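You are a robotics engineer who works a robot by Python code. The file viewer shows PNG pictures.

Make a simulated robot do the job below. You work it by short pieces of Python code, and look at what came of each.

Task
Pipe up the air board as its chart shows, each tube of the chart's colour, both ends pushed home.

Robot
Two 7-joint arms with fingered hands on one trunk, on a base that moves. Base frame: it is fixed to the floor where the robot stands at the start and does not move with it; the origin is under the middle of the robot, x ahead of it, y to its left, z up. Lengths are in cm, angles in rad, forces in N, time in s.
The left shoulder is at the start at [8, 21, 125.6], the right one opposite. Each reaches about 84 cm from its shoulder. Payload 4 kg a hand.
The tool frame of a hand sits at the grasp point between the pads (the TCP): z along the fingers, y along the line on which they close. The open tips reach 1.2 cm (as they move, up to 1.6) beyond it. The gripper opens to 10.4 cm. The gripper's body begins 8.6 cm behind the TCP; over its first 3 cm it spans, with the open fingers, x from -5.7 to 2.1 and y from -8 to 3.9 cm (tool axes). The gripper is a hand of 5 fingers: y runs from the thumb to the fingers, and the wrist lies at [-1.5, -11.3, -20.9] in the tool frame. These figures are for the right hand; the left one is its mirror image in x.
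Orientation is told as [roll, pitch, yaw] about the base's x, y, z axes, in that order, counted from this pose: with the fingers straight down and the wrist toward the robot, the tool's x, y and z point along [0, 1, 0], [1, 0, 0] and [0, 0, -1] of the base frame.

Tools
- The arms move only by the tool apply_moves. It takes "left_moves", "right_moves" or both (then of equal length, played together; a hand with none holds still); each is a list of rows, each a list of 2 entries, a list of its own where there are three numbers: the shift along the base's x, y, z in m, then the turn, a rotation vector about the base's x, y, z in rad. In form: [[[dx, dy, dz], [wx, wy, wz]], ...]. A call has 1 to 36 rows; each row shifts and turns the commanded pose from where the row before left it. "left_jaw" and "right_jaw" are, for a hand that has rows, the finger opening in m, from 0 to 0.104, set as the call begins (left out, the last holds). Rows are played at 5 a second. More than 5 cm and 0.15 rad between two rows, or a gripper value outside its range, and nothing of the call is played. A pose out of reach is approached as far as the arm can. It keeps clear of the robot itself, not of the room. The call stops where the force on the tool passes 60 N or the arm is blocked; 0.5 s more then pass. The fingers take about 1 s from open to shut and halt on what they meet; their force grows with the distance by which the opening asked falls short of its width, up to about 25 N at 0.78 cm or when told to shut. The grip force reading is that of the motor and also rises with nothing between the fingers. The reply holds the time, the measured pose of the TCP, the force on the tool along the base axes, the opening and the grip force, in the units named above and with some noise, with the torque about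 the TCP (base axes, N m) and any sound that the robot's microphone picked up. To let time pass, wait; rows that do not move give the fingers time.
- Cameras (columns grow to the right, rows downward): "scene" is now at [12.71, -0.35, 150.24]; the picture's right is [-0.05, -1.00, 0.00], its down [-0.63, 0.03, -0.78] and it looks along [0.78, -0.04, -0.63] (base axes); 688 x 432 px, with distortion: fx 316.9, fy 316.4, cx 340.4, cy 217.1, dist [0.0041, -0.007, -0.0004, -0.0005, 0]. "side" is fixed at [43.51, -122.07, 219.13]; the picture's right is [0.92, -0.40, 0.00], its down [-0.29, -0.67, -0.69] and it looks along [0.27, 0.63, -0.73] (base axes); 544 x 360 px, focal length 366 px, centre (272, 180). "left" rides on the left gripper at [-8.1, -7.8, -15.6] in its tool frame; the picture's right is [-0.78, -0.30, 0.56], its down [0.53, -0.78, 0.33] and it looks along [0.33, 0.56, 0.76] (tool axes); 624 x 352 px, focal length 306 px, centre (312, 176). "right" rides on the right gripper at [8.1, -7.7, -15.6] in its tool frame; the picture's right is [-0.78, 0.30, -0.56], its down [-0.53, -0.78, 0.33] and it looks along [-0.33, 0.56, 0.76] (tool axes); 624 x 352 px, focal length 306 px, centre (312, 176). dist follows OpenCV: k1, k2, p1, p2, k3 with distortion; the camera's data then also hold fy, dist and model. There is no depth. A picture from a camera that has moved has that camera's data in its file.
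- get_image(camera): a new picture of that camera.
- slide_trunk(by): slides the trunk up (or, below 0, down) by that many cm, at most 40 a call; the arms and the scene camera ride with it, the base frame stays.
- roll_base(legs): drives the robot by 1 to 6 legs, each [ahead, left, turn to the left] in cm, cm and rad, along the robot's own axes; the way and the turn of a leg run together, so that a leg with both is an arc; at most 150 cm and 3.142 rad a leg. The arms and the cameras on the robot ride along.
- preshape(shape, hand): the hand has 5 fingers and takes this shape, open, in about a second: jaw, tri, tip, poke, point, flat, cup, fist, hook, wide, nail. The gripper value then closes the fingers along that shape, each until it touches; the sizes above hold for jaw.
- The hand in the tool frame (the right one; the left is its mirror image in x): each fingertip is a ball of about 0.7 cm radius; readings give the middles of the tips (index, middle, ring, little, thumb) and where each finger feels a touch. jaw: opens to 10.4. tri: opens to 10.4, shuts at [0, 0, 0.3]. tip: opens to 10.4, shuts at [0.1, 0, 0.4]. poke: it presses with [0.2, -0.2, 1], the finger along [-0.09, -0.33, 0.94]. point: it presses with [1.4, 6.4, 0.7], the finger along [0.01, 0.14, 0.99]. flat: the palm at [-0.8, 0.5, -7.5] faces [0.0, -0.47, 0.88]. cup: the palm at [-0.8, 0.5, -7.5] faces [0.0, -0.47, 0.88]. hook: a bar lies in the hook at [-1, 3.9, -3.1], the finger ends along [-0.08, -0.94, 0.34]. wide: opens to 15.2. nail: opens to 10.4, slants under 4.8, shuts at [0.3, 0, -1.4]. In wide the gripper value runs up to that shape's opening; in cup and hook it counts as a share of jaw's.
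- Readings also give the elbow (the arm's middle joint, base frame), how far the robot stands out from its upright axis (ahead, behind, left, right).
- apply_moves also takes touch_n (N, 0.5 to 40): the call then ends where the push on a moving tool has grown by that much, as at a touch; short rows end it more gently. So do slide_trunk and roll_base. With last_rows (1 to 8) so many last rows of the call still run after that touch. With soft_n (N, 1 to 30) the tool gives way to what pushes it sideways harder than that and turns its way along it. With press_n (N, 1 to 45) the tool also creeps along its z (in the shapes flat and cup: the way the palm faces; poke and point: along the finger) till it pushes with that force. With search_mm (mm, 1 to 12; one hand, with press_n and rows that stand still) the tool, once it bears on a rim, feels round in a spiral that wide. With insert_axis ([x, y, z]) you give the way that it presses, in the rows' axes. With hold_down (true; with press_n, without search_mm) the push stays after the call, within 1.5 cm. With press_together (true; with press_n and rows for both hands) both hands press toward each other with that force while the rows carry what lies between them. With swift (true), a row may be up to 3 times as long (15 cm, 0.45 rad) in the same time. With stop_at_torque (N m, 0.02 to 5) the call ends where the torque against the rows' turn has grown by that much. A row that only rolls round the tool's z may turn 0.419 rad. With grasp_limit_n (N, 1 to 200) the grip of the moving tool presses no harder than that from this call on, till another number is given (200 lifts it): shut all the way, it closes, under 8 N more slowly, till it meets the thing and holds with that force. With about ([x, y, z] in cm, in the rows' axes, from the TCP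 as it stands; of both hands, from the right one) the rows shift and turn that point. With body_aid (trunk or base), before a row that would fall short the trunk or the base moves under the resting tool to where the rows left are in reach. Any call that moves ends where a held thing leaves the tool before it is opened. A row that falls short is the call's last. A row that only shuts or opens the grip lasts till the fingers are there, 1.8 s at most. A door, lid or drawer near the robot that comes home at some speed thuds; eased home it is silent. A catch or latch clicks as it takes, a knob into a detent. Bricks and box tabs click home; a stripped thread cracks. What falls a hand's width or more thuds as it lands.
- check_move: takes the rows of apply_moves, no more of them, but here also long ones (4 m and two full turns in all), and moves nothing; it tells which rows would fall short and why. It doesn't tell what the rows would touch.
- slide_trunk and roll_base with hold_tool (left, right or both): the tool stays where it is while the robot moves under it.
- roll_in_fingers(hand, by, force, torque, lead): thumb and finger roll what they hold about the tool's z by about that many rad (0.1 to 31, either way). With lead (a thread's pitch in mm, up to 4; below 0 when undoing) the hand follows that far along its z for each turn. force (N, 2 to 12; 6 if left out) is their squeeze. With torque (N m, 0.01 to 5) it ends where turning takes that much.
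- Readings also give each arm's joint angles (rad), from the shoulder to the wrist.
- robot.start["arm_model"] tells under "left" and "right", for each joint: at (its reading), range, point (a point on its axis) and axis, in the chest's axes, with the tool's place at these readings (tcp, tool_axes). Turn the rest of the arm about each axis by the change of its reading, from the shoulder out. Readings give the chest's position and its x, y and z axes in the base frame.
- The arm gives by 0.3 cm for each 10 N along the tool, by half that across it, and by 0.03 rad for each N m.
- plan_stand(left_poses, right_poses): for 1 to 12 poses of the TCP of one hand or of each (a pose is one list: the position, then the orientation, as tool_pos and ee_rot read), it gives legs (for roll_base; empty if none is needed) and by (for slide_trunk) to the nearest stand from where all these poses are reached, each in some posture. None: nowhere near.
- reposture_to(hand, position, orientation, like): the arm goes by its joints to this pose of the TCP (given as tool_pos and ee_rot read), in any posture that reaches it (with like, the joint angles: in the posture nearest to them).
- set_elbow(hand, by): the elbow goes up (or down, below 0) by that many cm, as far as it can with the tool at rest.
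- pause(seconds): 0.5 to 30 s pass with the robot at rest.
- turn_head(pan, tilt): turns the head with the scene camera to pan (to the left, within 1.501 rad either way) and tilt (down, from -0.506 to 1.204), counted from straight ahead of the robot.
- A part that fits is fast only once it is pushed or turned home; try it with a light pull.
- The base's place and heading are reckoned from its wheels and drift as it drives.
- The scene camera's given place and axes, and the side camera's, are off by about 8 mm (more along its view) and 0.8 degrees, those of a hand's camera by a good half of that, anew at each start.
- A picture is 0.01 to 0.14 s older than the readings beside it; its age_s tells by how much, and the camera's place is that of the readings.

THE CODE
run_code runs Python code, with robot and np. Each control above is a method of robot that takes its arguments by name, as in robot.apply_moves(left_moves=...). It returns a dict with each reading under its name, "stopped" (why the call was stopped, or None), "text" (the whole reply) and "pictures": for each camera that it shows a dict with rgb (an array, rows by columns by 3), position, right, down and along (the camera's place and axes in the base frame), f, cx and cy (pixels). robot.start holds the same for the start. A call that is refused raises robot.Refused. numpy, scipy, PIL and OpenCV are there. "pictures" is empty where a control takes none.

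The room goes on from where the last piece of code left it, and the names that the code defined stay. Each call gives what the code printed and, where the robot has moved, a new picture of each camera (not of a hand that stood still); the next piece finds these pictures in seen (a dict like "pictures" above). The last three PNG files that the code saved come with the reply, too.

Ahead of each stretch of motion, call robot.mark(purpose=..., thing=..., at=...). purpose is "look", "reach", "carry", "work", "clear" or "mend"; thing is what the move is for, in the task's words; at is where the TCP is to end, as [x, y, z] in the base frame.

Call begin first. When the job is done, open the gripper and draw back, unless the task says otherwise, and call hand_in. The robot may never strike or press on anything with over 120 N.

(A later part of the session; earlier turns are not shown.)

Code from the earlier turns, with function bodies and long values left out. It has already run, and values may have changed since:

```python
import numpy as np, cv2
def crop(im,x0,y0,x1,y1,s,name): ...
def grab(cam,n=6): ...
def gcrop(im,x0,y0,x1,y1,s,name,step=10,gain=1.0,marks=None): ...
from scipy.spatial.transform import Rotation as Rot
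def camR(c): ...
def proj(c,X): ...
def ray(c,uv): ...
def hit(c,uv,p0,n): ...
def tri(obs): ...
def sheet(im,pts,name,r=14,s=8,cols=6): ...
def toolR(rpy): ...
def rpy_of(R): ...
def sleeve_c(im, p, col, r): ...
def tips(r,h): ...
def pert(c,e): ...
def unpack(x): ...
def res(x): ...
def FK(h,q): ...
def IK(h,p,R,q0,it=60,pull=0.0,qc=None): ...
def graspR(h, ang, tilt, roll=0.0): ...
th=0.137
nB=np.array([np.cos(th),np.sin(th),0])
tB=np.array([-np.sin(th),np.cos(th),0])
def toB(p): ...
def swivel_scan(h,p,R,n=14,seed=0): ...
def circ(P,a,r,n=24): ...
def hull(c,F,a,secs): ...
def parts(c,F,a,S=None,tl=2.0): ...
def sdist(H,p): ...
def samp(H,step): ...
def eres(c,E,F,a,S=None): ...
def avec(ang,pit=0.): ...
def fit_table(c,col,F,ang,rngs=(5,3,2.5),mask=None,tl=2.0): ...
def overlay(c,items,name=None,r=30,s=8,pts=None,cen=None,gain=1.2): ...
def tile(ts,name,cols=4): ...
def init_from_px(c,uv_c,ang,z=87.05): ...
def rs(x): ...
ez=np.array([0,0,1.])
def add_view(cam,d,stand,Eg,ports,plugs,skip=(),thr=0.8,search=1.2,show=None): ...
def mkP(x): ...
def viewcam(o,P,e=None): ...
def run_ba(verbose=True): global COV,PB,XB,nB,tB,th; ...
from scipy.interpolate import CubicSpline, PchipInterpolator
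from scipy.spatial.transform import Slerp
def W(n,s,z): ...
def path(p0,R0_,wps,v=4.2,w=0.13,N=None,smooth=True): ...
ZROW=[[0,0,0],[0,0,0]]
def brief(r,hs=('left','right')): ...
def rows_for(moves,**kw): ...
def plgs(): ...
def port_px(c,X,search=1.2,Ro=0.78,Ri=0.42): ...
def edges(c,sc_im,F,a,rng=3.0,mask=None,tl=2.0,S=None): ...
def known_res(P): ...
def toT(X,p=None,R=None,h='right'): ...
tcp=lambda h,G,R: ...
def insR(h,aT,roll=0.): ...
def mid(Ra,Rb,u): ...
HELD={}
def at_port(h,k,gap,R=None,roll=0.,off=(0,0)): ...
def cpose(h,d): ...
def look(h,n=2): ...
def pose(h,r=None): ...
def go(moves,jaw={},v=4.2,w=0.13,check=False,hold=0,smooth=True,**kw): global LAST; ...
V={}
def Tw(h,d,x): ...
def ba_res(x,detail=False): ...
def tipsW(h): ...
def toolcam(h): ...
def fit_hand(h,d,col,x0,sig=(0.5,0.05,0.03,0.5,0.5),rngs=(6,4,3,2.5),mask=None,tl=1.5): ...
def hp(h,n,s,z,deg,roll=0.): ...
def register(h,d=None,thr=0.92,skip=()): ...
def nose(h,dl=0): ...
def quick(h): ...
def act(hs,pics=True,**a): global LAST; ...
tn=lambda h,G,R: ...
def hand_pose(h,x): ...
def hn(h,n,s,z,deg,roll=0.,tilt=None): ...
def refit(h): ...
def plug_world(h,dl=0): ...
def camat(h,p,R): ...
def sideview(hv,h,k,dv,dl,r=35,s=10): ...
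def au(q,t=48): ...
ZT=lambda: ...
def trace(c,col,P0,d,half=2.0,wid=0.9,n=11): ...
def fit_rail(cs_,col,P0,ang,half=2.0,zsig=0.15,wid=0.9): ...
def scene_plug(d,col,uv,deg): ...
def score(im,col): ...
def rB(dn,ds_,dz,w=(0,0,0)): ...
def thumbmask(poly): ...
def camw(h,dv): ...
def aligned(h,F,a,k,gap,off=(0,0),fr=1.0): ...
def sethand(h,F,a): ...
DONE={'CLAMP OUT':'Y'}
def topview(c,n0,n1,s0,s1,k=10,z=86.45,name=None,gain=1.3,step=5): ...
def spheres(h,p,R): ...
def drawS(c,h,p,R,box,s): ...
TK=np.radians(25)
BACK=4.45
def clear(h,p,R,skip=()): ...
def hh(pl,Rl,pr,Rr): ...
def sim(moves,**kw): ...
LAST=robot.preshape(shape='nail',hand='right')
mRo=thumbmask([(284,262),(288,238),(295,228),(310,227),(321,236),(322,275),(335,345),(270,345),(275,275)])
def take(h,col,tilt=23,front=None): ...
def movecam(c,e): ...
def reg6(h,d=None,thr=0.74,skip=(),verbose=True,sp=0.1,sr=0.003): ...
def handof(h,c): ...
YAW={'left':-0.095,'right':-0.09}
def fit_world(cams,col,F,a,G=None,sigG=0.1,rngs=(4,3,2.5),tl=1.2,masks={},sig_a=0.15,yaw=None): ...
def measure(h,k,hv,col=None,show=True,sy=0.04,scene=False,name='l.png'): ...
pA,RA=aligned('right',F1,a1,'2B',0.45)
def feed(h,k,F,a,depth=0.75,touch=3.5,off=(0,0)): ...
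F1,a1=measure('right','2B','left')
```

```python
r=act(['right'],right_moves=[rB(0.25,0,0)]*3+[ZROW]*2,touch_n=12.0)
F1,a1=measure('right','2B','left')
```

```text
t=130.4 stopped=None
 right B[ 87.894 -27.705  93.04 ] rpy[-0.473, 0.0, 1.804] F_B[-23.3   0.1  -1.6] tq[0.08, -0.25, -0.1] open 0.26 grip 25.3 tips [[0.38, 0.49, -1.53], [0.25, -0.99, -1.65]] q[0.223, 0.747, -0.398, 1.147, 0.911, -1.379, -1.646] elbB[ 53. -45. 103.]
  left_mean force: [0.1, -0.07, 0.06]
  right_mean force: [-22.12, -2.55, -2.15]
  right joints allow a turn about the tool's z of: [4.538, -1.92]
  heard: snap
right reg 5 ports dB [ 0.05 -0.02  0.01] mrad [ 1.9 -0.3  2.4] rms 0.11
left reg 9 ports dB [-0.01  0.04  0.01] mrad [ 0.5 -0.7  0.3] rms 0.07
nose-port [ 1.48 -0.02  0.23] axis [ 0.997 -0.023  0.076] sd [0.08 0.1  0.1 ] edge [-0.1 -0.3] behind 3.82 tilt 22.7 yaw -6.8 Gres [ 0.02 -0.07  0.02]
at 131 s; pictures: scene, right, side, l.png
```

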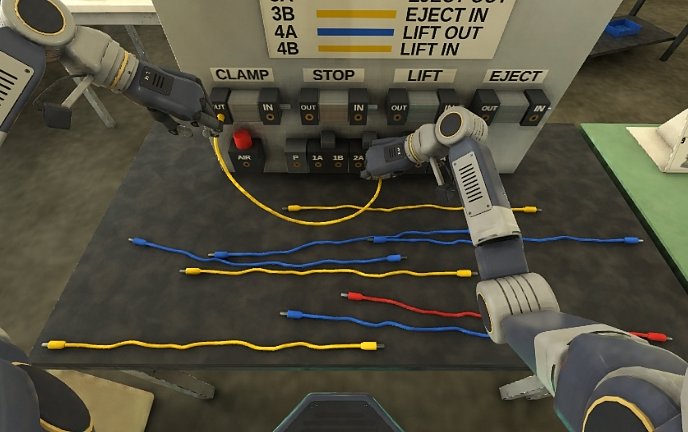

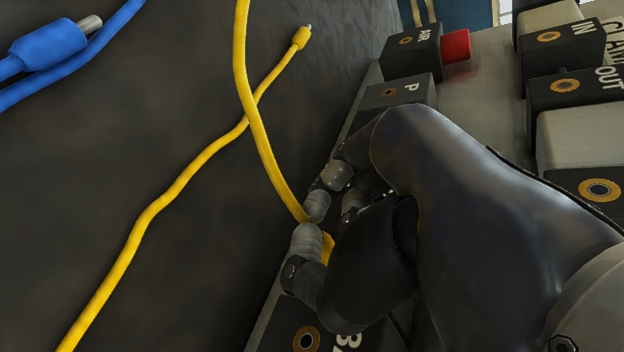

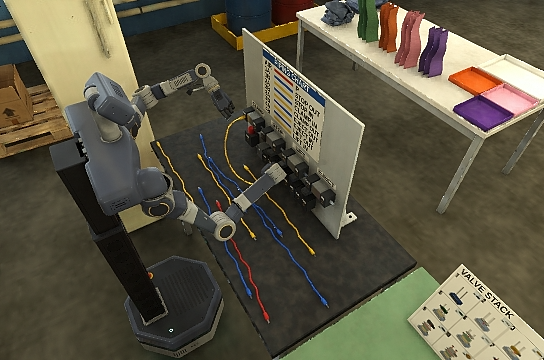

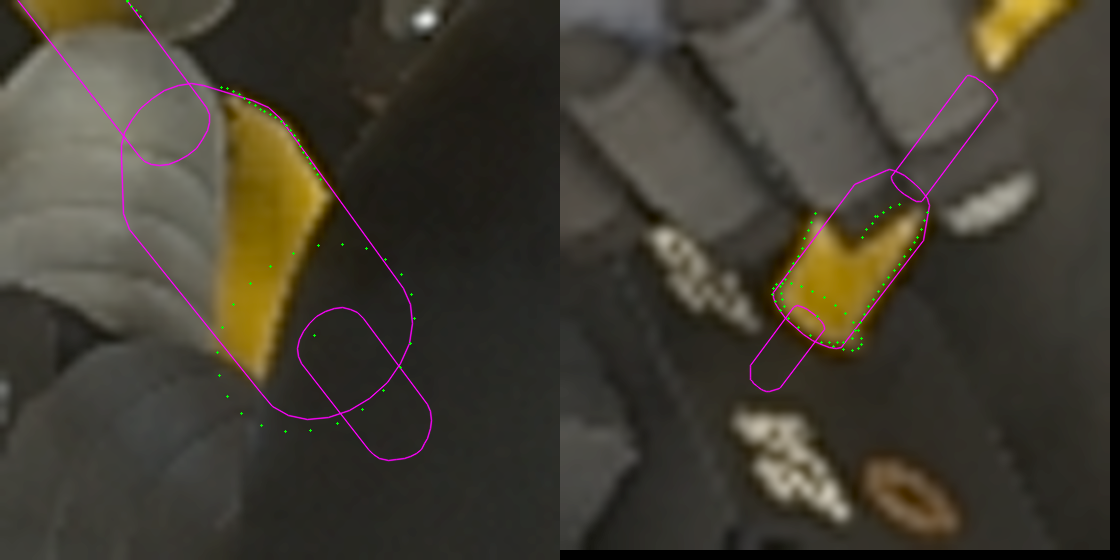

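```python
NAME={'Y':'yellow','B':'blue','R':'red'}
def pull(h,k):
    f=-toB(np.array(LAST.get(h+'_mean force',LAST[h+'_force'])))[0];d=(f+5.5)/14.5;p,R=pose(h)
    robot.mark(purpose='work',thing='%s tube in %s, light pull'%(NAME[HELD[h]['col']],k),at=(p-nB*d*0.4).round(1).tolist())
    return act([h],**{h+'_moves':[rB(-d*0.45,0,0),rB(-d*0.35,0,0),rB(-d*0.2,0,0),ZROW,ZROW]})
r=pull('right','2B')
F1,a1=measure('right','2B','left')
V['scene']=grab('scene',6);cs=reg6('scene',thr=0.85)
topview(cs,46,94,-92,40,k=13,name='s.png');
```

```text
t=131.7 stopped=None
 right B[ 87.057 -27.84   93.27 ] rpy[-0.478, -0.004, 1.799] F_B[ 0.8  1.2 -2.7] tq[-0.01, -0.01, 0.01] open 0.00 grip 24.9 tips [[0.41, 0.5, -1.32], [0.34, -0.99, -1.52]] q[0.239, 0.705, -0.4, 1.229, 0.895, -1.395, -1.621] elbB[ 52. -45. 101.]
  left_mean force: [0.17, -0.54, 0.21]
  right_mean force: [0.03, 0.7, -2.32]
  right joints allow a turn about the tool's z of: [4.538, -2.094]
right reg 5 ports dB [ 0.07 -0.01 -0.04] mrad [3.3 0.3 0.4] rms 0.30
left reg 9 ports dB [-0.05  0.05 -0.06] mrad [1.8 1.6 0.4] rms 0.12
nose-port [ 1.36 -0.02  0.13] axis [ 1.    -0.003  0.026] sd [0.07 0.1  0.11] edge [-0.1 -0.1] behind 4.46 tilt 26.1 yaw -5.3 Gres [0.01 0.   0.02]
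scene reg 10 ports dB [-0.01  0.    0.  ] mrad [-0.2 -0.1  0.4] rms 0.07
at 132 s; pictures: scene, right, side, l.png, s.png
```

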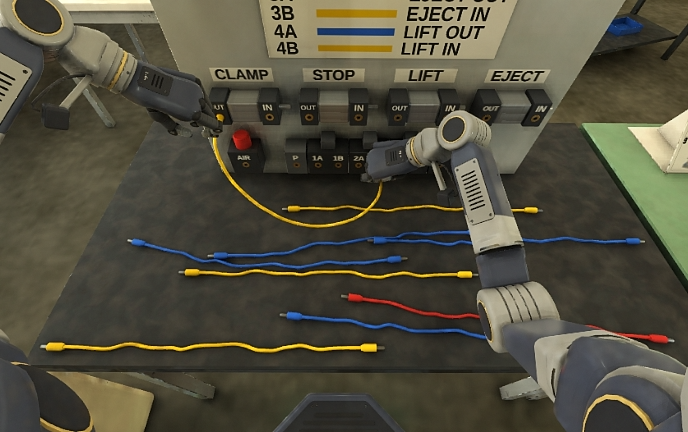

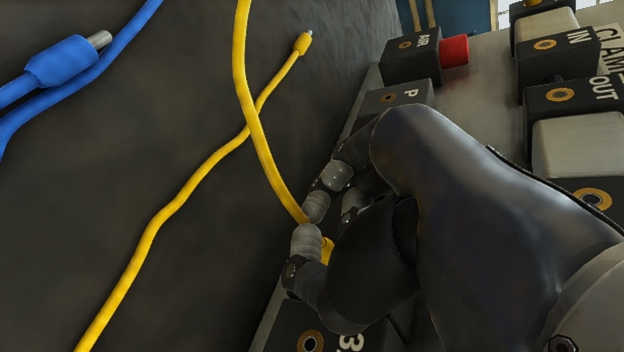

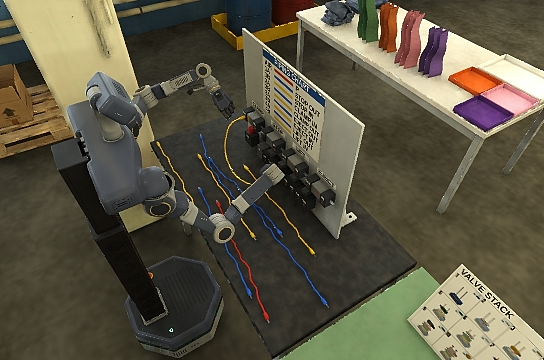

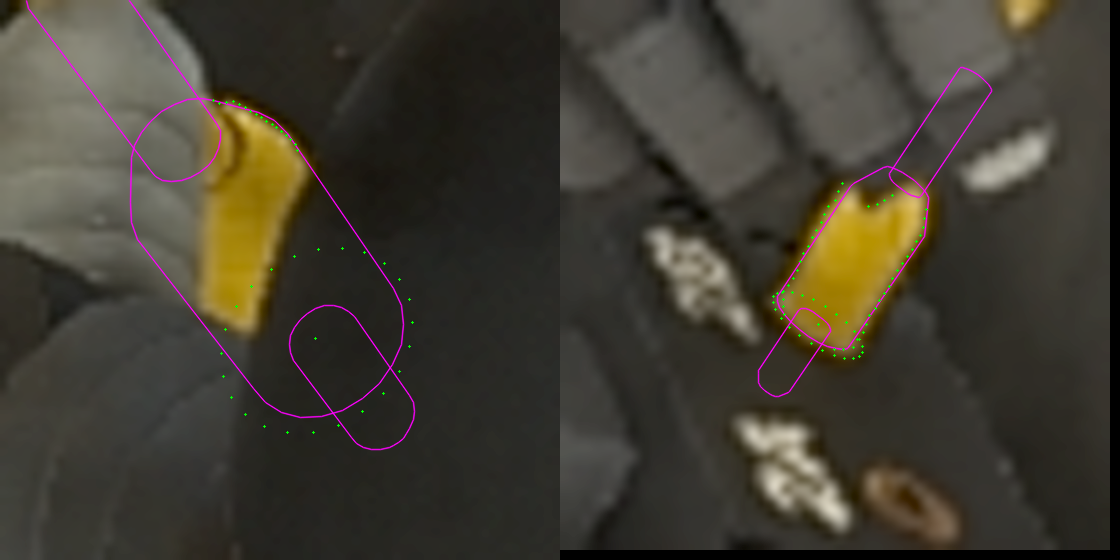

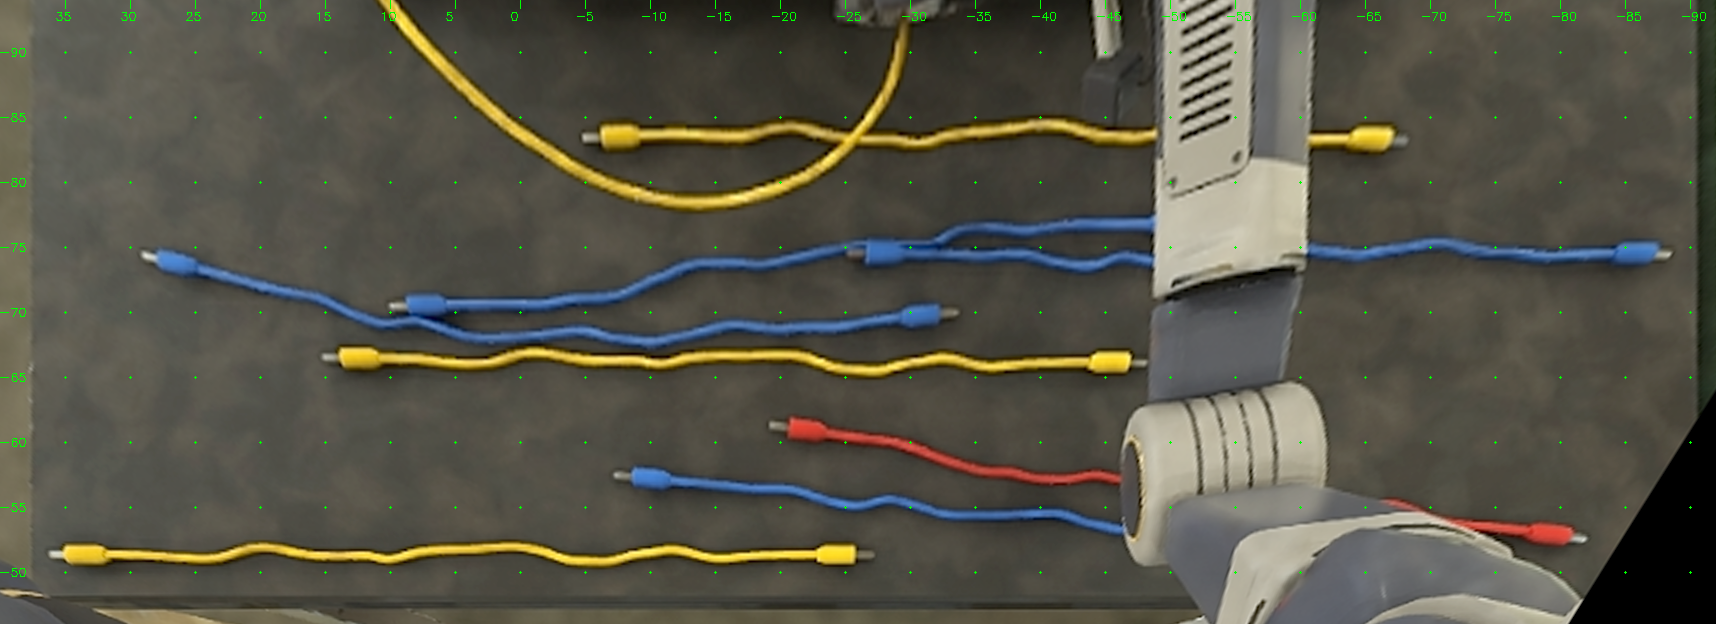

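```python
r=act(['right'],right_moves=[rB(-0.3,0,0),rB(-0.22,0,0),ZROW,ZROW])
F1,a1=measure('right','2B','left',show=False)
def scene_end(col,n,s,deg):
    ang=th+np.radians(deg);f=fit_table(cs,col,W(n,s,PB['zt'])+avec(ang)*1.3,ang,rngs=(3,2.5,2.5),tl=1.5)
    print('scene: front',toB(f[0]).round(2),'heading %.1f rms %.2f neck'%(np.degrees(f[1]-th),f[2]),toB(f[0]-avec(f[1])*BACK).round(2));return f[0],f[1]
EL=scene_end('B',70.5,7.3,90)
print({k:(toB(v[0]).round(1),round(np.degrees(v[1]-th))) if isinstance(v,(tuple,list)) else v for k,v in PB['plugs'].items()})
```

```text
t=132.6 stopped=None
 right B[ 86.889 -27.887  93.26 ] rpy[-0.483, -0.001, 1.797] F_B[ 7.   1.4 -2.8] tq[0.0, 0.06, 0.0] open 0.00 grip 24.5 tips [[0.37, 0.47, -1.33], [0.24, -1.05, -1.47]] q[0.244, 0.695, -0.401, 1.251, 0.89, -1.401, -1.616] elbB[ 52. -45. 102.]
  left_mean force: [-0.05, -0.2, 0.39]
  right_mean force: [6.03, 1.98, -2.67]
  right joints allow a turn about the tool's z of: [4.538, -2.094]
right reg 4 ports dB [ 0.    0.05 -0.06] mrad [1.8 0.5 2. ] rms 0.07
left reg 9 ports dB [-0.05  0.06 -0.06] mrad [1.7 1.6 0.3] rms 0.09
nose-port [1.42 0.02 0.07] axis [ 1.     0.006 -0.013] sd [0.07 0.1  0.1 ] edge [-0.1 -0.1] behind 4.73 tilt 28.4 yaw -4.7 Gres [ 0.   -0.03 -0.  ]
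scene: front [69.91  8.95 86.74] heading 98.6 rms 0.95 neck [70.57  4.55 86.74]
{'Y1L': array([82.188, 38.632, 86.738]), 'Y1R': array([ 90.016, -17.95 ,  86.738]), 'Y2L': array([84.528,  3.818, 86.738]), 'Y2R': array([ 91.442, -52.914,  86.738]), 'B1L': array([75.39 , 18.185, 86.738]), 'B1R': array([ 82.793, -38.512,  86.738]), 'B2L': array([ 77.579, -17.322,  86.738]), 'B2R': array([ 85.498, -73.893,  86.738]), 'B3L': array([67.283, 35.291, 86.738]), 'B3R': array([ 73.46 , -21.598,  86.738]), 'Y3L': array([64.081, 21.197, 86.738]), 'Y3R': array([ 71.695, -35.512,  86.738]), 'RL': array([ 63.345, -13.319,  86.738]), 'RR': array([ 63.355, -70.509,  86.738]), 'B4L': array([58.01 , -2.068, 86.738]), 'B4R': array([ 60.865, -59.394,  86.738]), 'Y4L': array([46.274, 39.833, 86.738]), 'Y4R': array([ 54.209, -16.89 ,  86.738])}
at 133 s; pictures: scene, side
```

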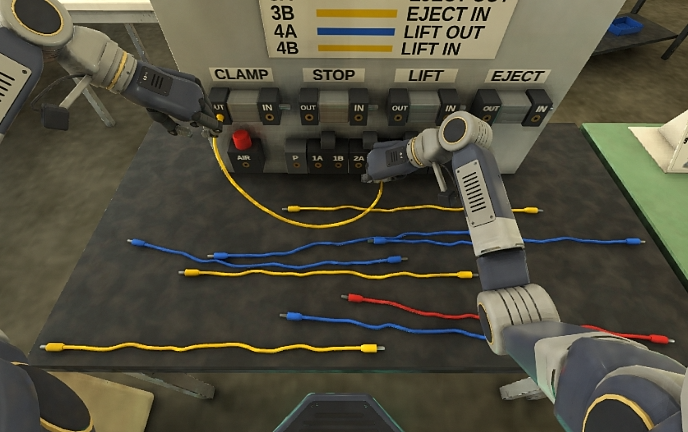

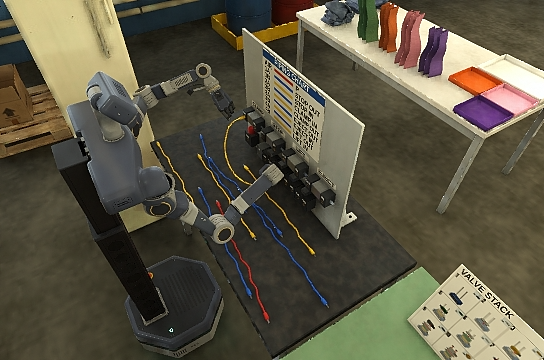

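```python
DONE['2B']='Y';HELD.pop('right',None)
def release_rows(h,wps,N=None,f=None,**kw):
    p,R=pose(h)
    if f is None: f=toB(np.array(LAST.get(h+'_mean force',LAST[h+'_force'])))[0]
    un=max(f,0)/13
    return [rB(un,0,0),ZROW]+path(p+nB*un*0.35,R,[(p+ez*2.4-nB*0.7,R)]+wps,N=N,**kw)
def both(rel,wrel,oth,woth,**kw):
    a=release_rows(rel,wrel,**kw)
    if not woth: return {rel+'_moves':a}
    b=path(*pose(oth),woth,**kw);n=max(len(a),len(b))
    if len(a)<n:a=release_rows(rel,wrel,N=n-2,**kw)
    if len(b)<n:b=path(*pose(oth),woth,N=n,**kw)
    return {rel+'_moves':a,oth+'_moves':b}
def simrows(mv):
    rows={k[:-6]:v for k,v in mv.items()};P={h:list(pose(h)) for h in('left','right')};n=len(list(rows.values())[0]);m={h:[] for h in rows};g=[]
    for i in range(n):
        for h in rows:
            P[h]=[P[h][0]+np.array(rows[h][i][0])*100,Rot.from_rotvec(rows[h][i][1]).as_matrix()@P[h][1]];m[h].append(clear(h,*P[h]))
        g.append(hh(*P['left'],*P['right']))
    for h in rows:
        M=np.array(m[h]);print(h,'clear board %.1f table %.1f plugs %.1f'%(M[:,:6].min(),M[:,6].min(),M[:,7:].min()),'maxstep %.1f %.3f'%(max(np.linalg.norm(x[0]) for x in rows[h])*100,max(np.linalg.norm(x[1]) for x in rows[h])),end='; ')
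    print('hands %.1f'%min(g));r=robot.check_move(**mv);print(n,'rows:',r['text'].split('\nleft fingertips')[0].split('\nright fingertips')[0])
HOV=91.3
hl=hn('left',70.2,4.8,HOV,91,tilt=25);hr=hn('right',76.7,-46.9,HOV,-90,tilt=25)
pl,Rl=pose('left');pr,Rr=pose('right')
wl=[(W(73,8,108),mid(Rl,hl[1],0.45)),(hl[0]+ez*6-nB*0.5+tB*1,mid(Rl,hl[1],0.9)),hl]
wr=[(W(81,-35,98),mid(Rr,hr[1],0.4)),(hr[0]+ez*3.5+tB*1.5,mid(Rr,hr[1],0.88)),hr]
mv=both('right',wr,'left',wl);simrows(mv)
```

```text
right clear board 1.7 table 4.4 plugs 0.9 maxstep 2.4 0.127; left clear board 8.0 table 4.5 plugs 7.8 maxstep 2.8 0.108; hands 21.2
17 rows: every row is in reach
at 133 s; pictures: scene, side
```

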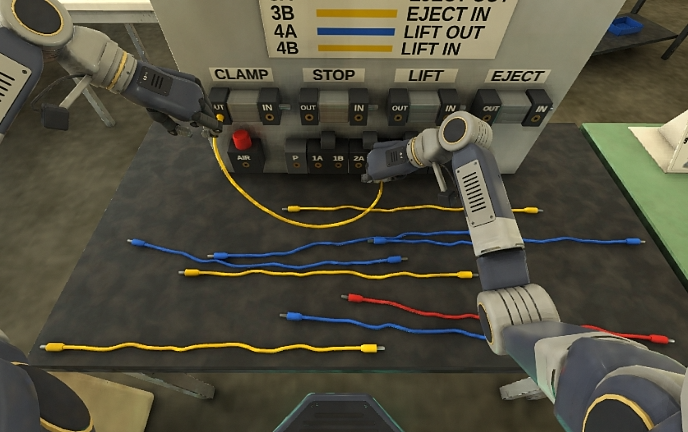

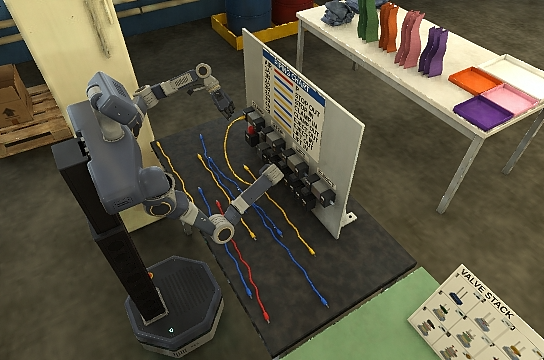

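```python
robot.mark(purpose='reach',thing='blue tube, both ends',at=hr[0].round(1).tolist())
r=act(['left','right'],**mv,left_jaw=0.013,right_jaw=0.013)
MO={'right':mRo,'left':thumbmask([(294,275),(294,240),(302,232),(318,232),(327,242),(329,268),(338,280),(338,345),(280,345),(283,275)])|thumbmask([(268,232),(274,241),(279,251),(283,260),(287,268),(287,345),(200,345),(200,232)])}
MO['right']=mRo|thumbmask([(349,220),(339,234),(331.5,247),(326,262),(324,345),(420,345),(420,220)])
END={}
def find(h,col,n,s,deg,z=None):
    V[h]=look(h,3);c=reg6(h);ang=th+np.radians(deg);F0=W(n,s,z or PB['zt'])+avec(ang)*BACK
    f=fit_table(c,col,F0,ang,rngs=(8,5,3,2.5),mask=MO[h],tl=2.3);F,a=f[0],avec(f[1])
    END[h]=(F,a,c);print(h,'neck',toB(F-a*BACK).round(2),'heading %.1f rms %.2f edge %.2f n=%d'%(np.degrees(f[1]-th),f[2],f[4],len(f[3])))
    G=toB(F-a*BACK)
    t=topview(c,G[0]-5,G[0]+5,G[1]-6,G[1]+6,k=40,step=1,z=86.4)
    return [overlay(c,[(F,a)],r=40,s=5,pts=f[3],gain=1.4,cen=proj(c,F-a*2.5)[0]),t]
tile(find('left','B',70.3,4.3,92)+find('right','B',76.6,-46.4,-90),'l.png',cols=2)
```

```text
t=136.6 stopped=None
 left B[70.195  5.576 90.17 ] rpy[0.442, 0.005, 0.151] F_B[-0.4  1.3 -0.1] tq[-0.02, 0.02, -0.01] open 1.29 grip 0.0 tips [[-0.25, 1.41, -1.35], [-0.18, -1.38, -1.45]] q[1.056, 0.942, -1.899, 1.993, 0.11, -1.576, 0.904] elbB[ 45.  25. 108.]
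 right B[ 76.654 -47.95   89.8  ] rpy[-0.428, -0.002, 0.143] F_B[ 0.5  0.7 -0.1] tq[-0.02, 0.0, -0.02] open 1.38 grip 0.0 tips [[0.24, 1.41, -1.34], [0.19, -1.42, -1.48]] q[0.293, 0.204, -0.305, 1.785, -0.304, -1.309, -0.145] elbB[ 38. -42.  96.]
  left joints allow a turn about the tool's z of: [4.014, -1.047]
  right joints allow a turn about the tool's z of: [3.142, -3.491]
left no ports
left neck [70.48  3.99 86.74] heading 91.6 rms 0.25 edge -0.31 n=135
right reg 1 ports dB [ 0.02 -0.    0.07] mrad [-0.5 -1.4  0.2] rms 0.01
right neck [ 76.67 -46.59  86.74] heading -90.5 rms 0.22 edge -0.11 n=138
at 137 s; pictures: scene, right, left, side, l.png
```

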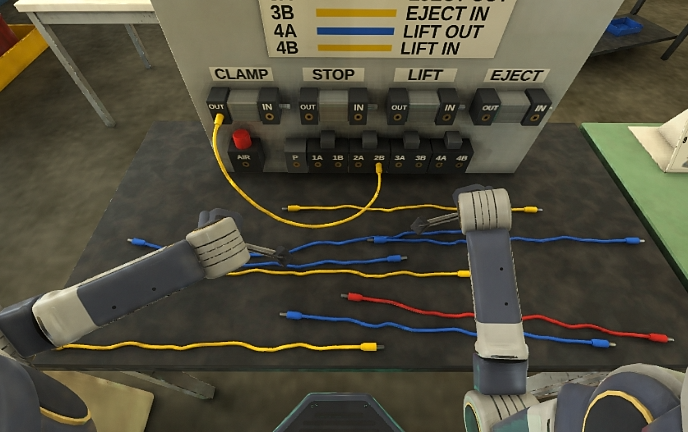

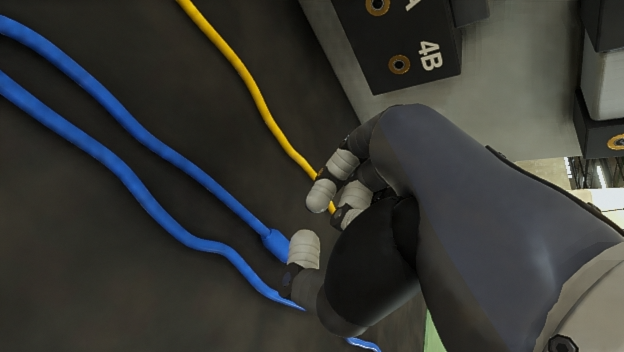

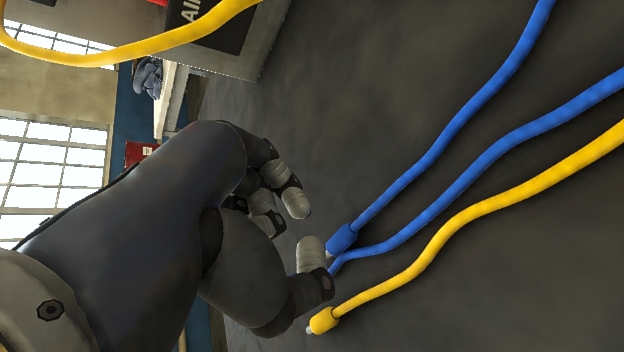

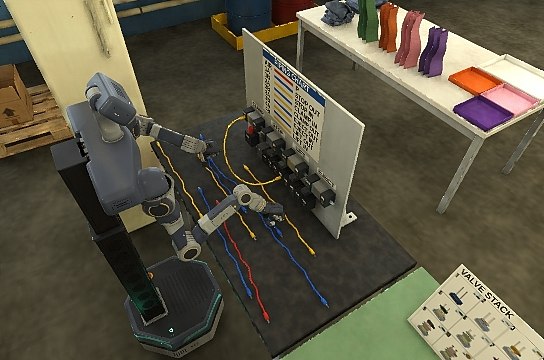

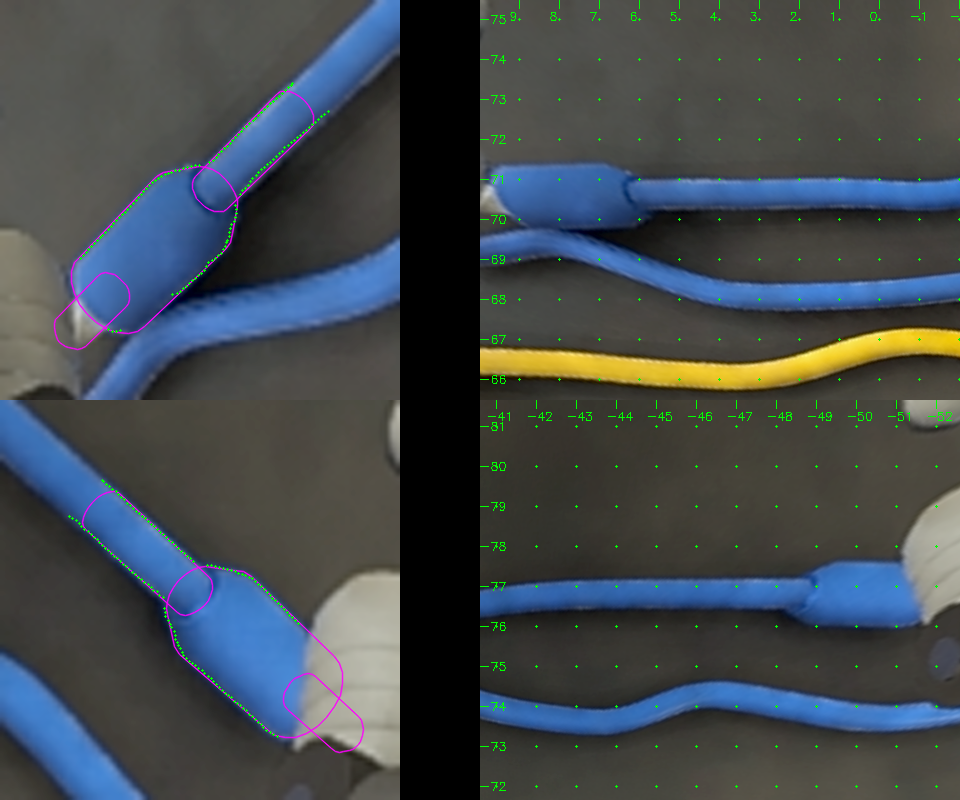

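```python
def pick_pose(h,off=0.2,z=86.82,back=None):
    F,a,c=END[h];perp=np.cross(ez,a)*(1 if h=='right' else -1);G=F-a*(back or BACK)+perp*off;G[2]=z
    Rg=graspR(h,np.arctan2(a[1],a[0]),TK);dp=pert(V[h],PB['E'][h])['position']-c['position']
    return tn(h,G,Rg)+dp*[1,1,0],Rg
def descend(offs):
    P={h:pick_pose(h,o) for h,o in offs.items()}
    r=go({h:[(p+ez*1.6,R),(p,R)] for h,(p,R) in P.items()},v=1.3,w=0.06,hold=1)
    for h in P: print(h,tipsW(h).round(2).tolist(),toB(pose(h)[0]-P[h][0]).round(2))
    return [gcrop(V[h]['rgb'],250,170,370,290,4,None,gain=1.5) for h in P]
def shut(hs):
    a={h+'_moves':[ZROW]*3 for h in hs};a.update({h+'_jaw':0 for h in hs})
    r=act(hs,**a,grasp_limit_n=7,press_n=3,insert_axis=[0,0,-1])
    for h in hs: print(h,tipsW(h).round(2).tolist())
    return [gcrop(V[h]['rgb'],250,170,370,290,4,None,gain=1.5) for h in hs]
i0=descend({'left':0.2,'right':0.15});tile(i0,'l.png')
```

```text
t=138.5 stopped=None
 left B[70.625  4.758 85.88 ] rpy[0.433, -0.001, 0.171] F_B[ 0.2 -0.1  2. ] tq[-0.02, 0.07, -0.03] open 1.35 grip 0.1 tips [[-0.25, 1.41, -1.35], [-0.23, -1.55, -1.51]] q[1.04, 0.869, -1.965, 1.871, 0.023, -1.492, 0.967] elbB[ 44.  23. 106.]
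 right B[ 77.071 -47.281  85.84 ] rpy[-0.44, -0.002, 0.136] F_B[-0.6 -1.3  0.2] tq[-0.05, -0.04, 0.0] open 1.38 grip 0.1 tips [[0.24, 1.41, -1.34], [0.19, -1.42, -1.48]] q[0.274, 0.159, -0.316, 1.688, -0.363, -1.187, -0.068] elbB[ 37. -41.  96.]
  left joints allow a turn about the tool's z of: [4.014, -1.047]
  right joints allow a turn about the tool's z of: [2.793, -3.491]
left [[72.06, 4.11, 86.78], [69.1, 3.97, 86.94]] [-0.13  0.01  0.01]
right [[78.56, -46.49, 86.85], [75.73, -46.46, 87.0]] [0.15 0.11 0.12]
at 139 s; pictures: scene, right, left, side, l.png
```

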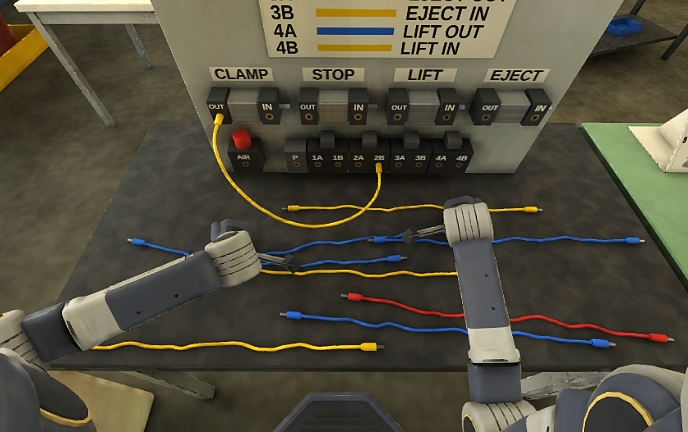

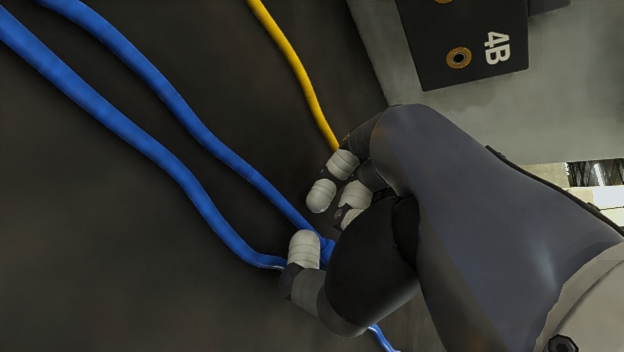

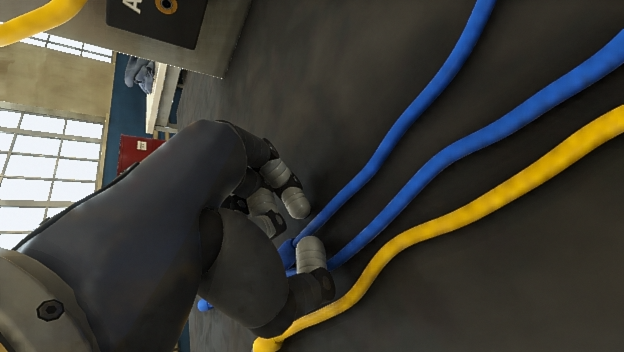

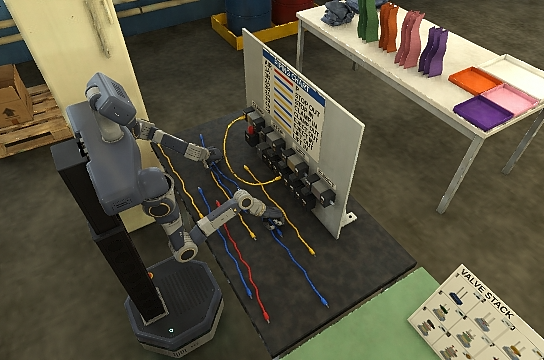

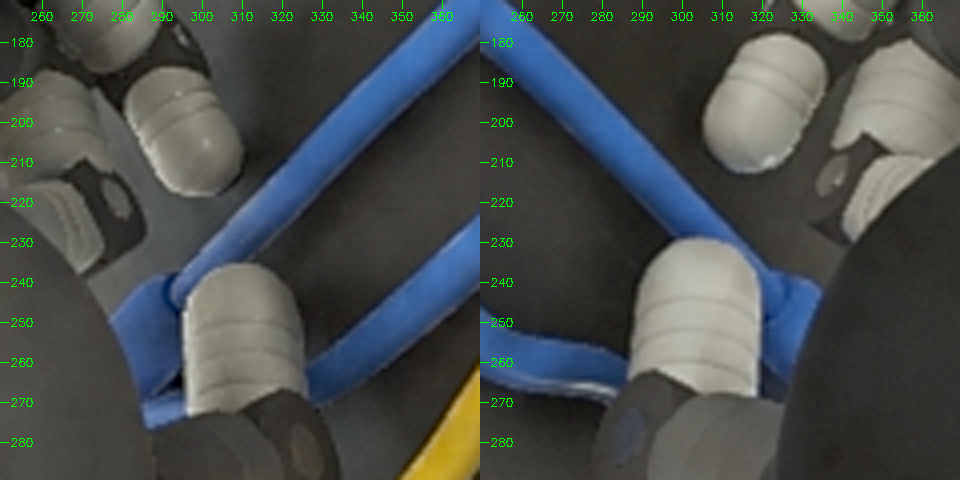

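```python
def shut(hs,dz={}):
    a={h+'_moves':[rB(0,0,dz.get(h,0))]+[ZROW]*2 for h in hs};a.update({h+'_jaw':0 for h in hs})
    r=act(hs,**a,grasp_limit_n=7)
    for h in hs: print(h,tipsW(h).round(2).tolist())
    return [gcrop(V[h]['rgb'],250,170,370,290,4,None,gain=1.5) for h in hs]
i1=shut(['left','right'],{'right':-0.18,'left':-0.03})
tile(i1+[take('left','B'),take('right','B')],'l.png',cols=2)
```

```text
t=139.6 stopped=None
 left B[70.832  4.79  85.79 ] rpy[0.43, -0.003, 0.171] F_B[ 0.9 -1.1  3.8] tq[-0.01, 0.02, 0.01] open 0.00 grip 6.7 tips [[-0.37, 0.58, -1.28], [-0.17, -1.09, -1.44]] q[1.038, 0.869, -1.963, 1.871, 0.021, -1.492, 0.967] elbB[ 45.  23. 107.]
 right B[ 77.144 -47.191  85.73 ] rpy[-0.44, -0.004, 0.136] F_B[0.1 1.  2.8] tq[0.05, 0.01, 0.02] open 0.00 grip 4.9 tips [[0.42, 0.57, -1.28], [0.19, -0.94, -1.43]] q[0.272, 0.162, -0.316, 1.682, -0.363, -1.185, -0.065] elbB[ 37. -41.  96.]
  left_mean force: [0.03, -0.67, 2.75]
  left_touch: [[-0.66, 0.08, -0.43], None, None, None, None]
  right_mean force: [0.15, -0.19, 2.64]
  right_touch: [[0.7, 0.12, -0.59], None, None, None, None]
  left joints allow a turn about the tool's z of: [4.014, -1.222]
  right joints allow a turn about the tool's z of: [2.793, -3.491]
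left [[71.29, 4.18, 86.9], [69.61, 4.24, 87.12]]
right [[77.78, -46.28, 86.77], [76.27, -46.42, 86.99]]
left in hand: tilt,yaw [20.7  3.4] y,off,front,edge [-0.17  0.49  4.32 -0.31] sd [5.4 3.7] [0.05 0.1  0.35]
right in hand: tilt,yaw [19.9 -2.2] y,off,front,edge [-0.22  0.53  4.55 -0.19] sd [5.8 3.9] [0.07 0.12 0.32]
at 140 s; pictures: scene, right, left, side, l.png
```

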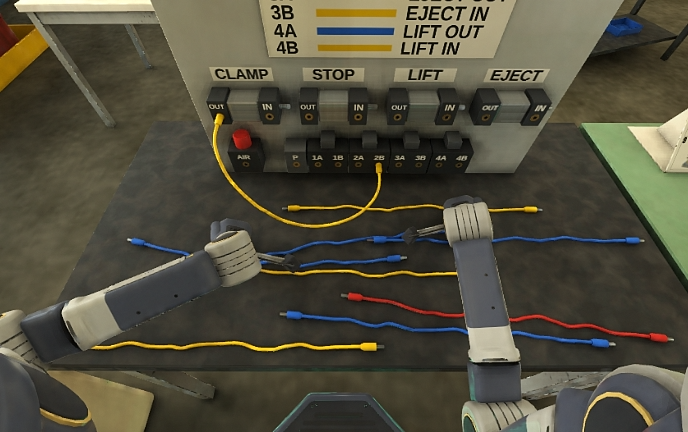

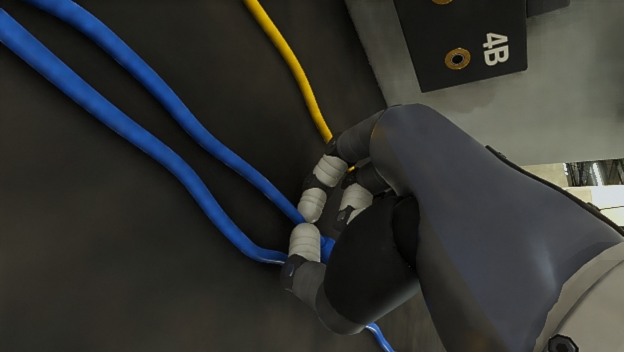

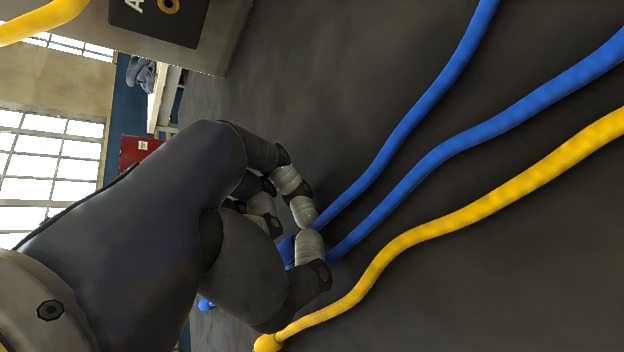

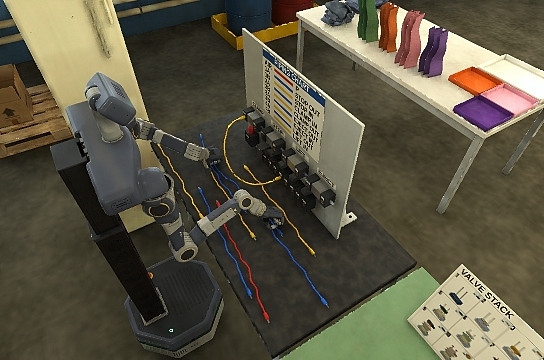

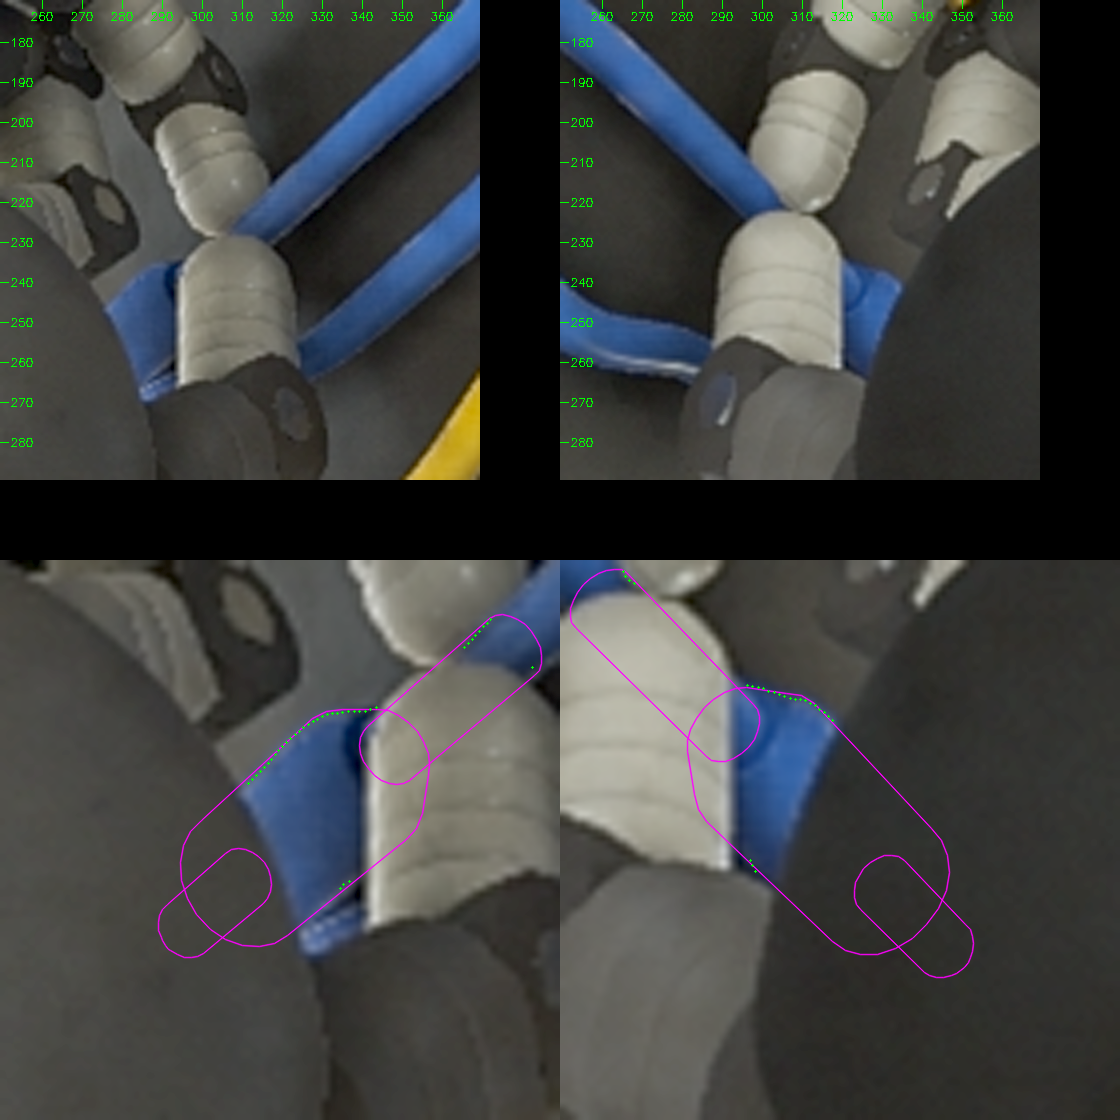

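```python
def lift(hs,dn=-0.6,dz=3.6,dsl=0.5):
    a={}
    for h in hs:
        sg=-1 if h=='left' else 1
        a[h+'_moves']=[rB(0,0,0.7),rB(dn*0.2,sg*dsl*0.2,0.9),rB(dn*0.4,sg*dsl*0.4,(dz-1.6)/2),rB(dn*0.4,sg*dsl*0.4,(dz-1.6)/2)]
    r=act(hs,**a)
    return [take(h,HELD[h]['col'],front=HELD[h]['x'][4]) for h in hs]
robot.mark(purpose='carry',thing='blue tube to 2A and CLAMP IN',at=(pose('right')[0]+ez*3.6).round(1).tolist())
tile(lift(['left','right']),'l.png')
```

```text
t=141.7 stopped=None
 left B[70.334  4.264 89.33 ] rpy[0.432, -0.003, 0.169] F_B[-0.3 -0.7  0.1] tq[0.03, -0.01, 0.01] open 0.00 grip 3.4 tips [[-0.31, 0.69, -1.3], [-0.21, -1.03, -1.49]] q[1.016, 0.902, -1.899, 1.965, 0.075, -1.595, 0.935] elbB[ 46.  23. 108.]
 right B[ 76.607 -46.843  89.24 ] rpy[-0.44, -0.002, 0.136] F_B[-0.2 -0.1  0. ] tq[-0.01, 0.01, 0.0] open 0.00 grip 3.1 tips [[0.4, 0.5, -1.34], [0.24, -1.06, -1.39]] q[0.262, 0.185, -0.316, 1.78, -0.349, -1.304, -0.096] elbB[ 38. -41.  96.]
  left joints allow a turn about the tool's z of: [4.014, -1.047]
  right joints allow a turn about the tool's z of: [2.967, -3.665]
left in hand: tilt,yaw [19.3 -1.1] y,off,front,edge [-0.19  0.53  4.33 -0.15] sd [4.4 3.2] [0.08 0.13 0.27]
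right in hand: tilt,yaw [24.4 -5.4] y,off,front,edge [-0.2   0.35  4.64 -0.2 ] sd [5.7 4.8] [0.05 0.14 0.33]
at 142 s; pictures: scene, right, left, side, l.png
```

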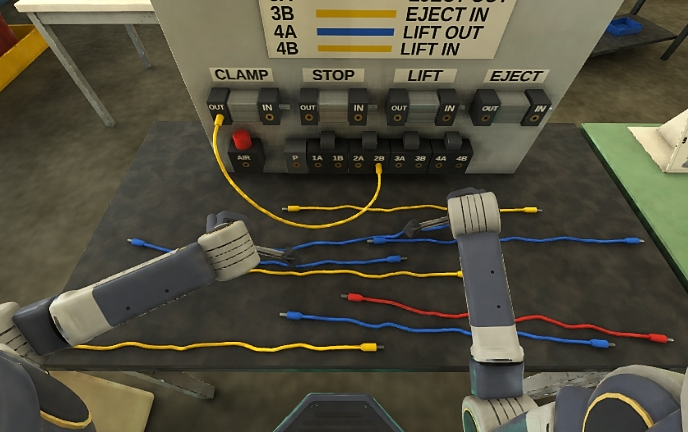

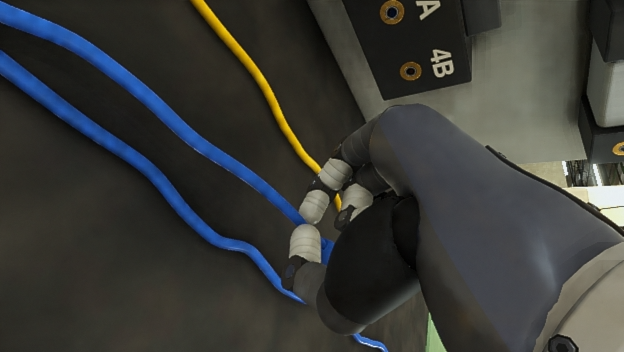

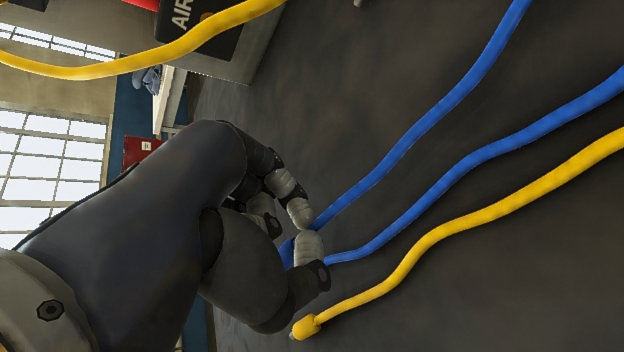

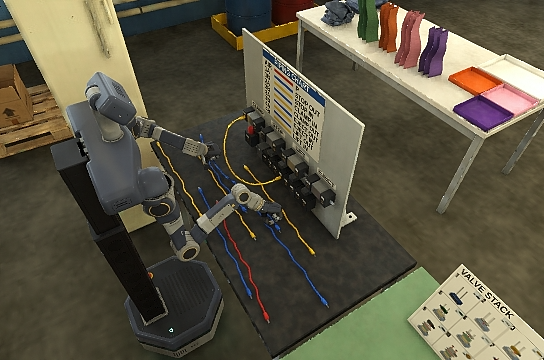

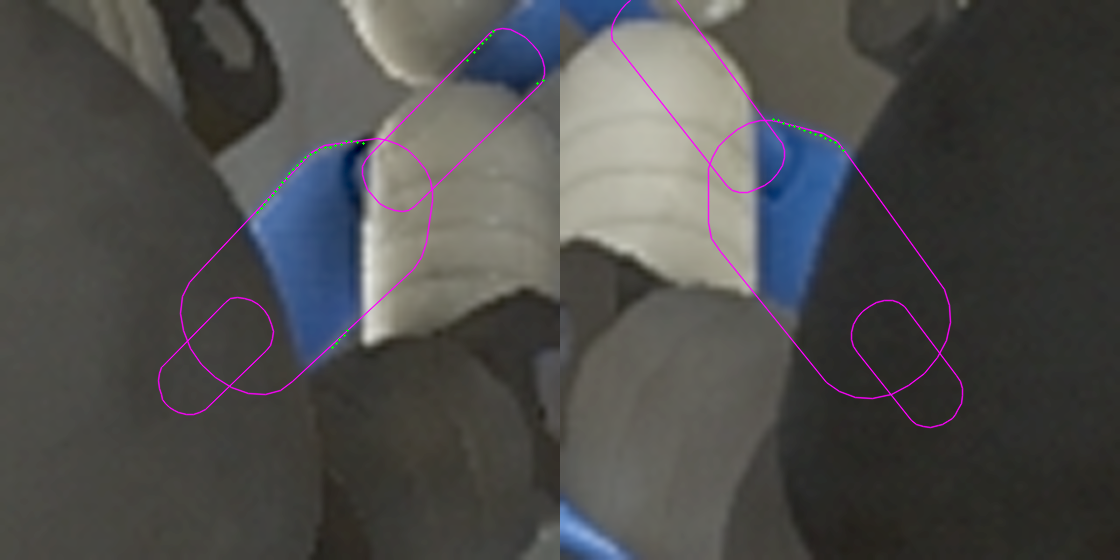

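```python
def path2(W2,v=4.0,w=0.125,start=None):
    hs=list(W2);Bm=np.array([nB,tB,ez]);P={};Rs={};d=0
    for h in hs:
        p0,R0=start[h] if start else pose(h)
        P[h]=np.array([p0]+[x[0] for x in W2[h]]);Rs[h]=Rot.from_matrix([R0]+[x[1] for x in W2[h]])
        d=np.maximum(d,np.maximum(np.linalg.norm(np.diff(P[h],axis=0),axis=1)/v,(Rs[h][1:]*Rs[h][:-1].inv()).magnitude()/w)+1e-6)
    u=np.r_[0,np.cumsum(d)];n=int(np.ceil(u[-1]))+1
    while True:
        wt=np.ones(n)
        if n>=4: wt[0]=0.5;wt[-1]=0.35;wt[-2]=0.75
        t=np.clip(np.r_[0,np.cumsum(wt)]/wt.sum()*u[-1],0,u[-1]);out={};ok=True;Qs={}
        for h in hs:
            Q=PchipInterpolator(u,P[h]@Bm.T)(t)@Bm;RR=Slerp(u,Rs[h])(t);dp=np.diff(Q,axis=0);dw=(RR[1:]*RR[:-1].inv()).as_rotvec();Qs[h]=Q
            ok&=np.linalg.norm(dp,axis=1).max()<=min(4.9,v*1.2) and np.linalg.norm(dw,axis=1).max()<=min(0.148,w*1.15)
            out[h+'_moves']=[[(a/100).tolist(),b.tolist()] for a,b in zip(dp,dw)]
        if ok:break
        n+=1
    if len(hs)==2: D=np.linalg.norm(Qs['left']-Qs['right'],axis=1);print('span start %.1f max %.1f end %.1f'%(D[0],D.max(),D[-1]))
    return out
def setin(h,tilt,yaw=None,off=0.42):
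    x=HELD[h]['x'];x[0]=np.radians(tilt);x[1]=YAW[h] if yaw is None else np.radians(yaw);x[3]=off;HELD[h]['F'],HELD[h]['a']=hand_pose(h,x)
def HP(h,n,s,z,deg,roll=0,tilt=23): return hn(h,n,s,z,deg,roll,tilt)
setin('left',19,-4,0.48);setin('right',25,-5,0.38)
TL=at_port('left','CLAMP IN',2.0);TR=at_port('right','2A',1.6)
W2={'left':[HP('left',69,2.5,98,88,tilt=24),HP('left',71.5,-1,108,48,tilt=22),HP('left',79,-4.2,109,8,tilt=20),(TL[0]-nB*1.2+ez*0.3,TL[1]),TL],
    'right':[HP('right',74.5,-43.5,98,-86,tilt=25),HP('right',74,-35,107,-46,tilt=25),HP('right',79.5,-25,106,-3,tilt=25),(TR[0]-nB*1.5+ez*3,TR[1]),TR]}
mv=path2(W2,v=3.2,w=0.11);simrows(mv)
```

```text
span start 51.8 max 51.8 end 22.6
left clear board 4.2 table 5.4 plugs 7.8 maxstep 3.1 0.110; right clear board 4.6 table 5.2 plugs 4.7 maxstep 3.8 0.110; hands 11.1
21 rows: every row is in reach
at 142 s; pictures: scene, side
```

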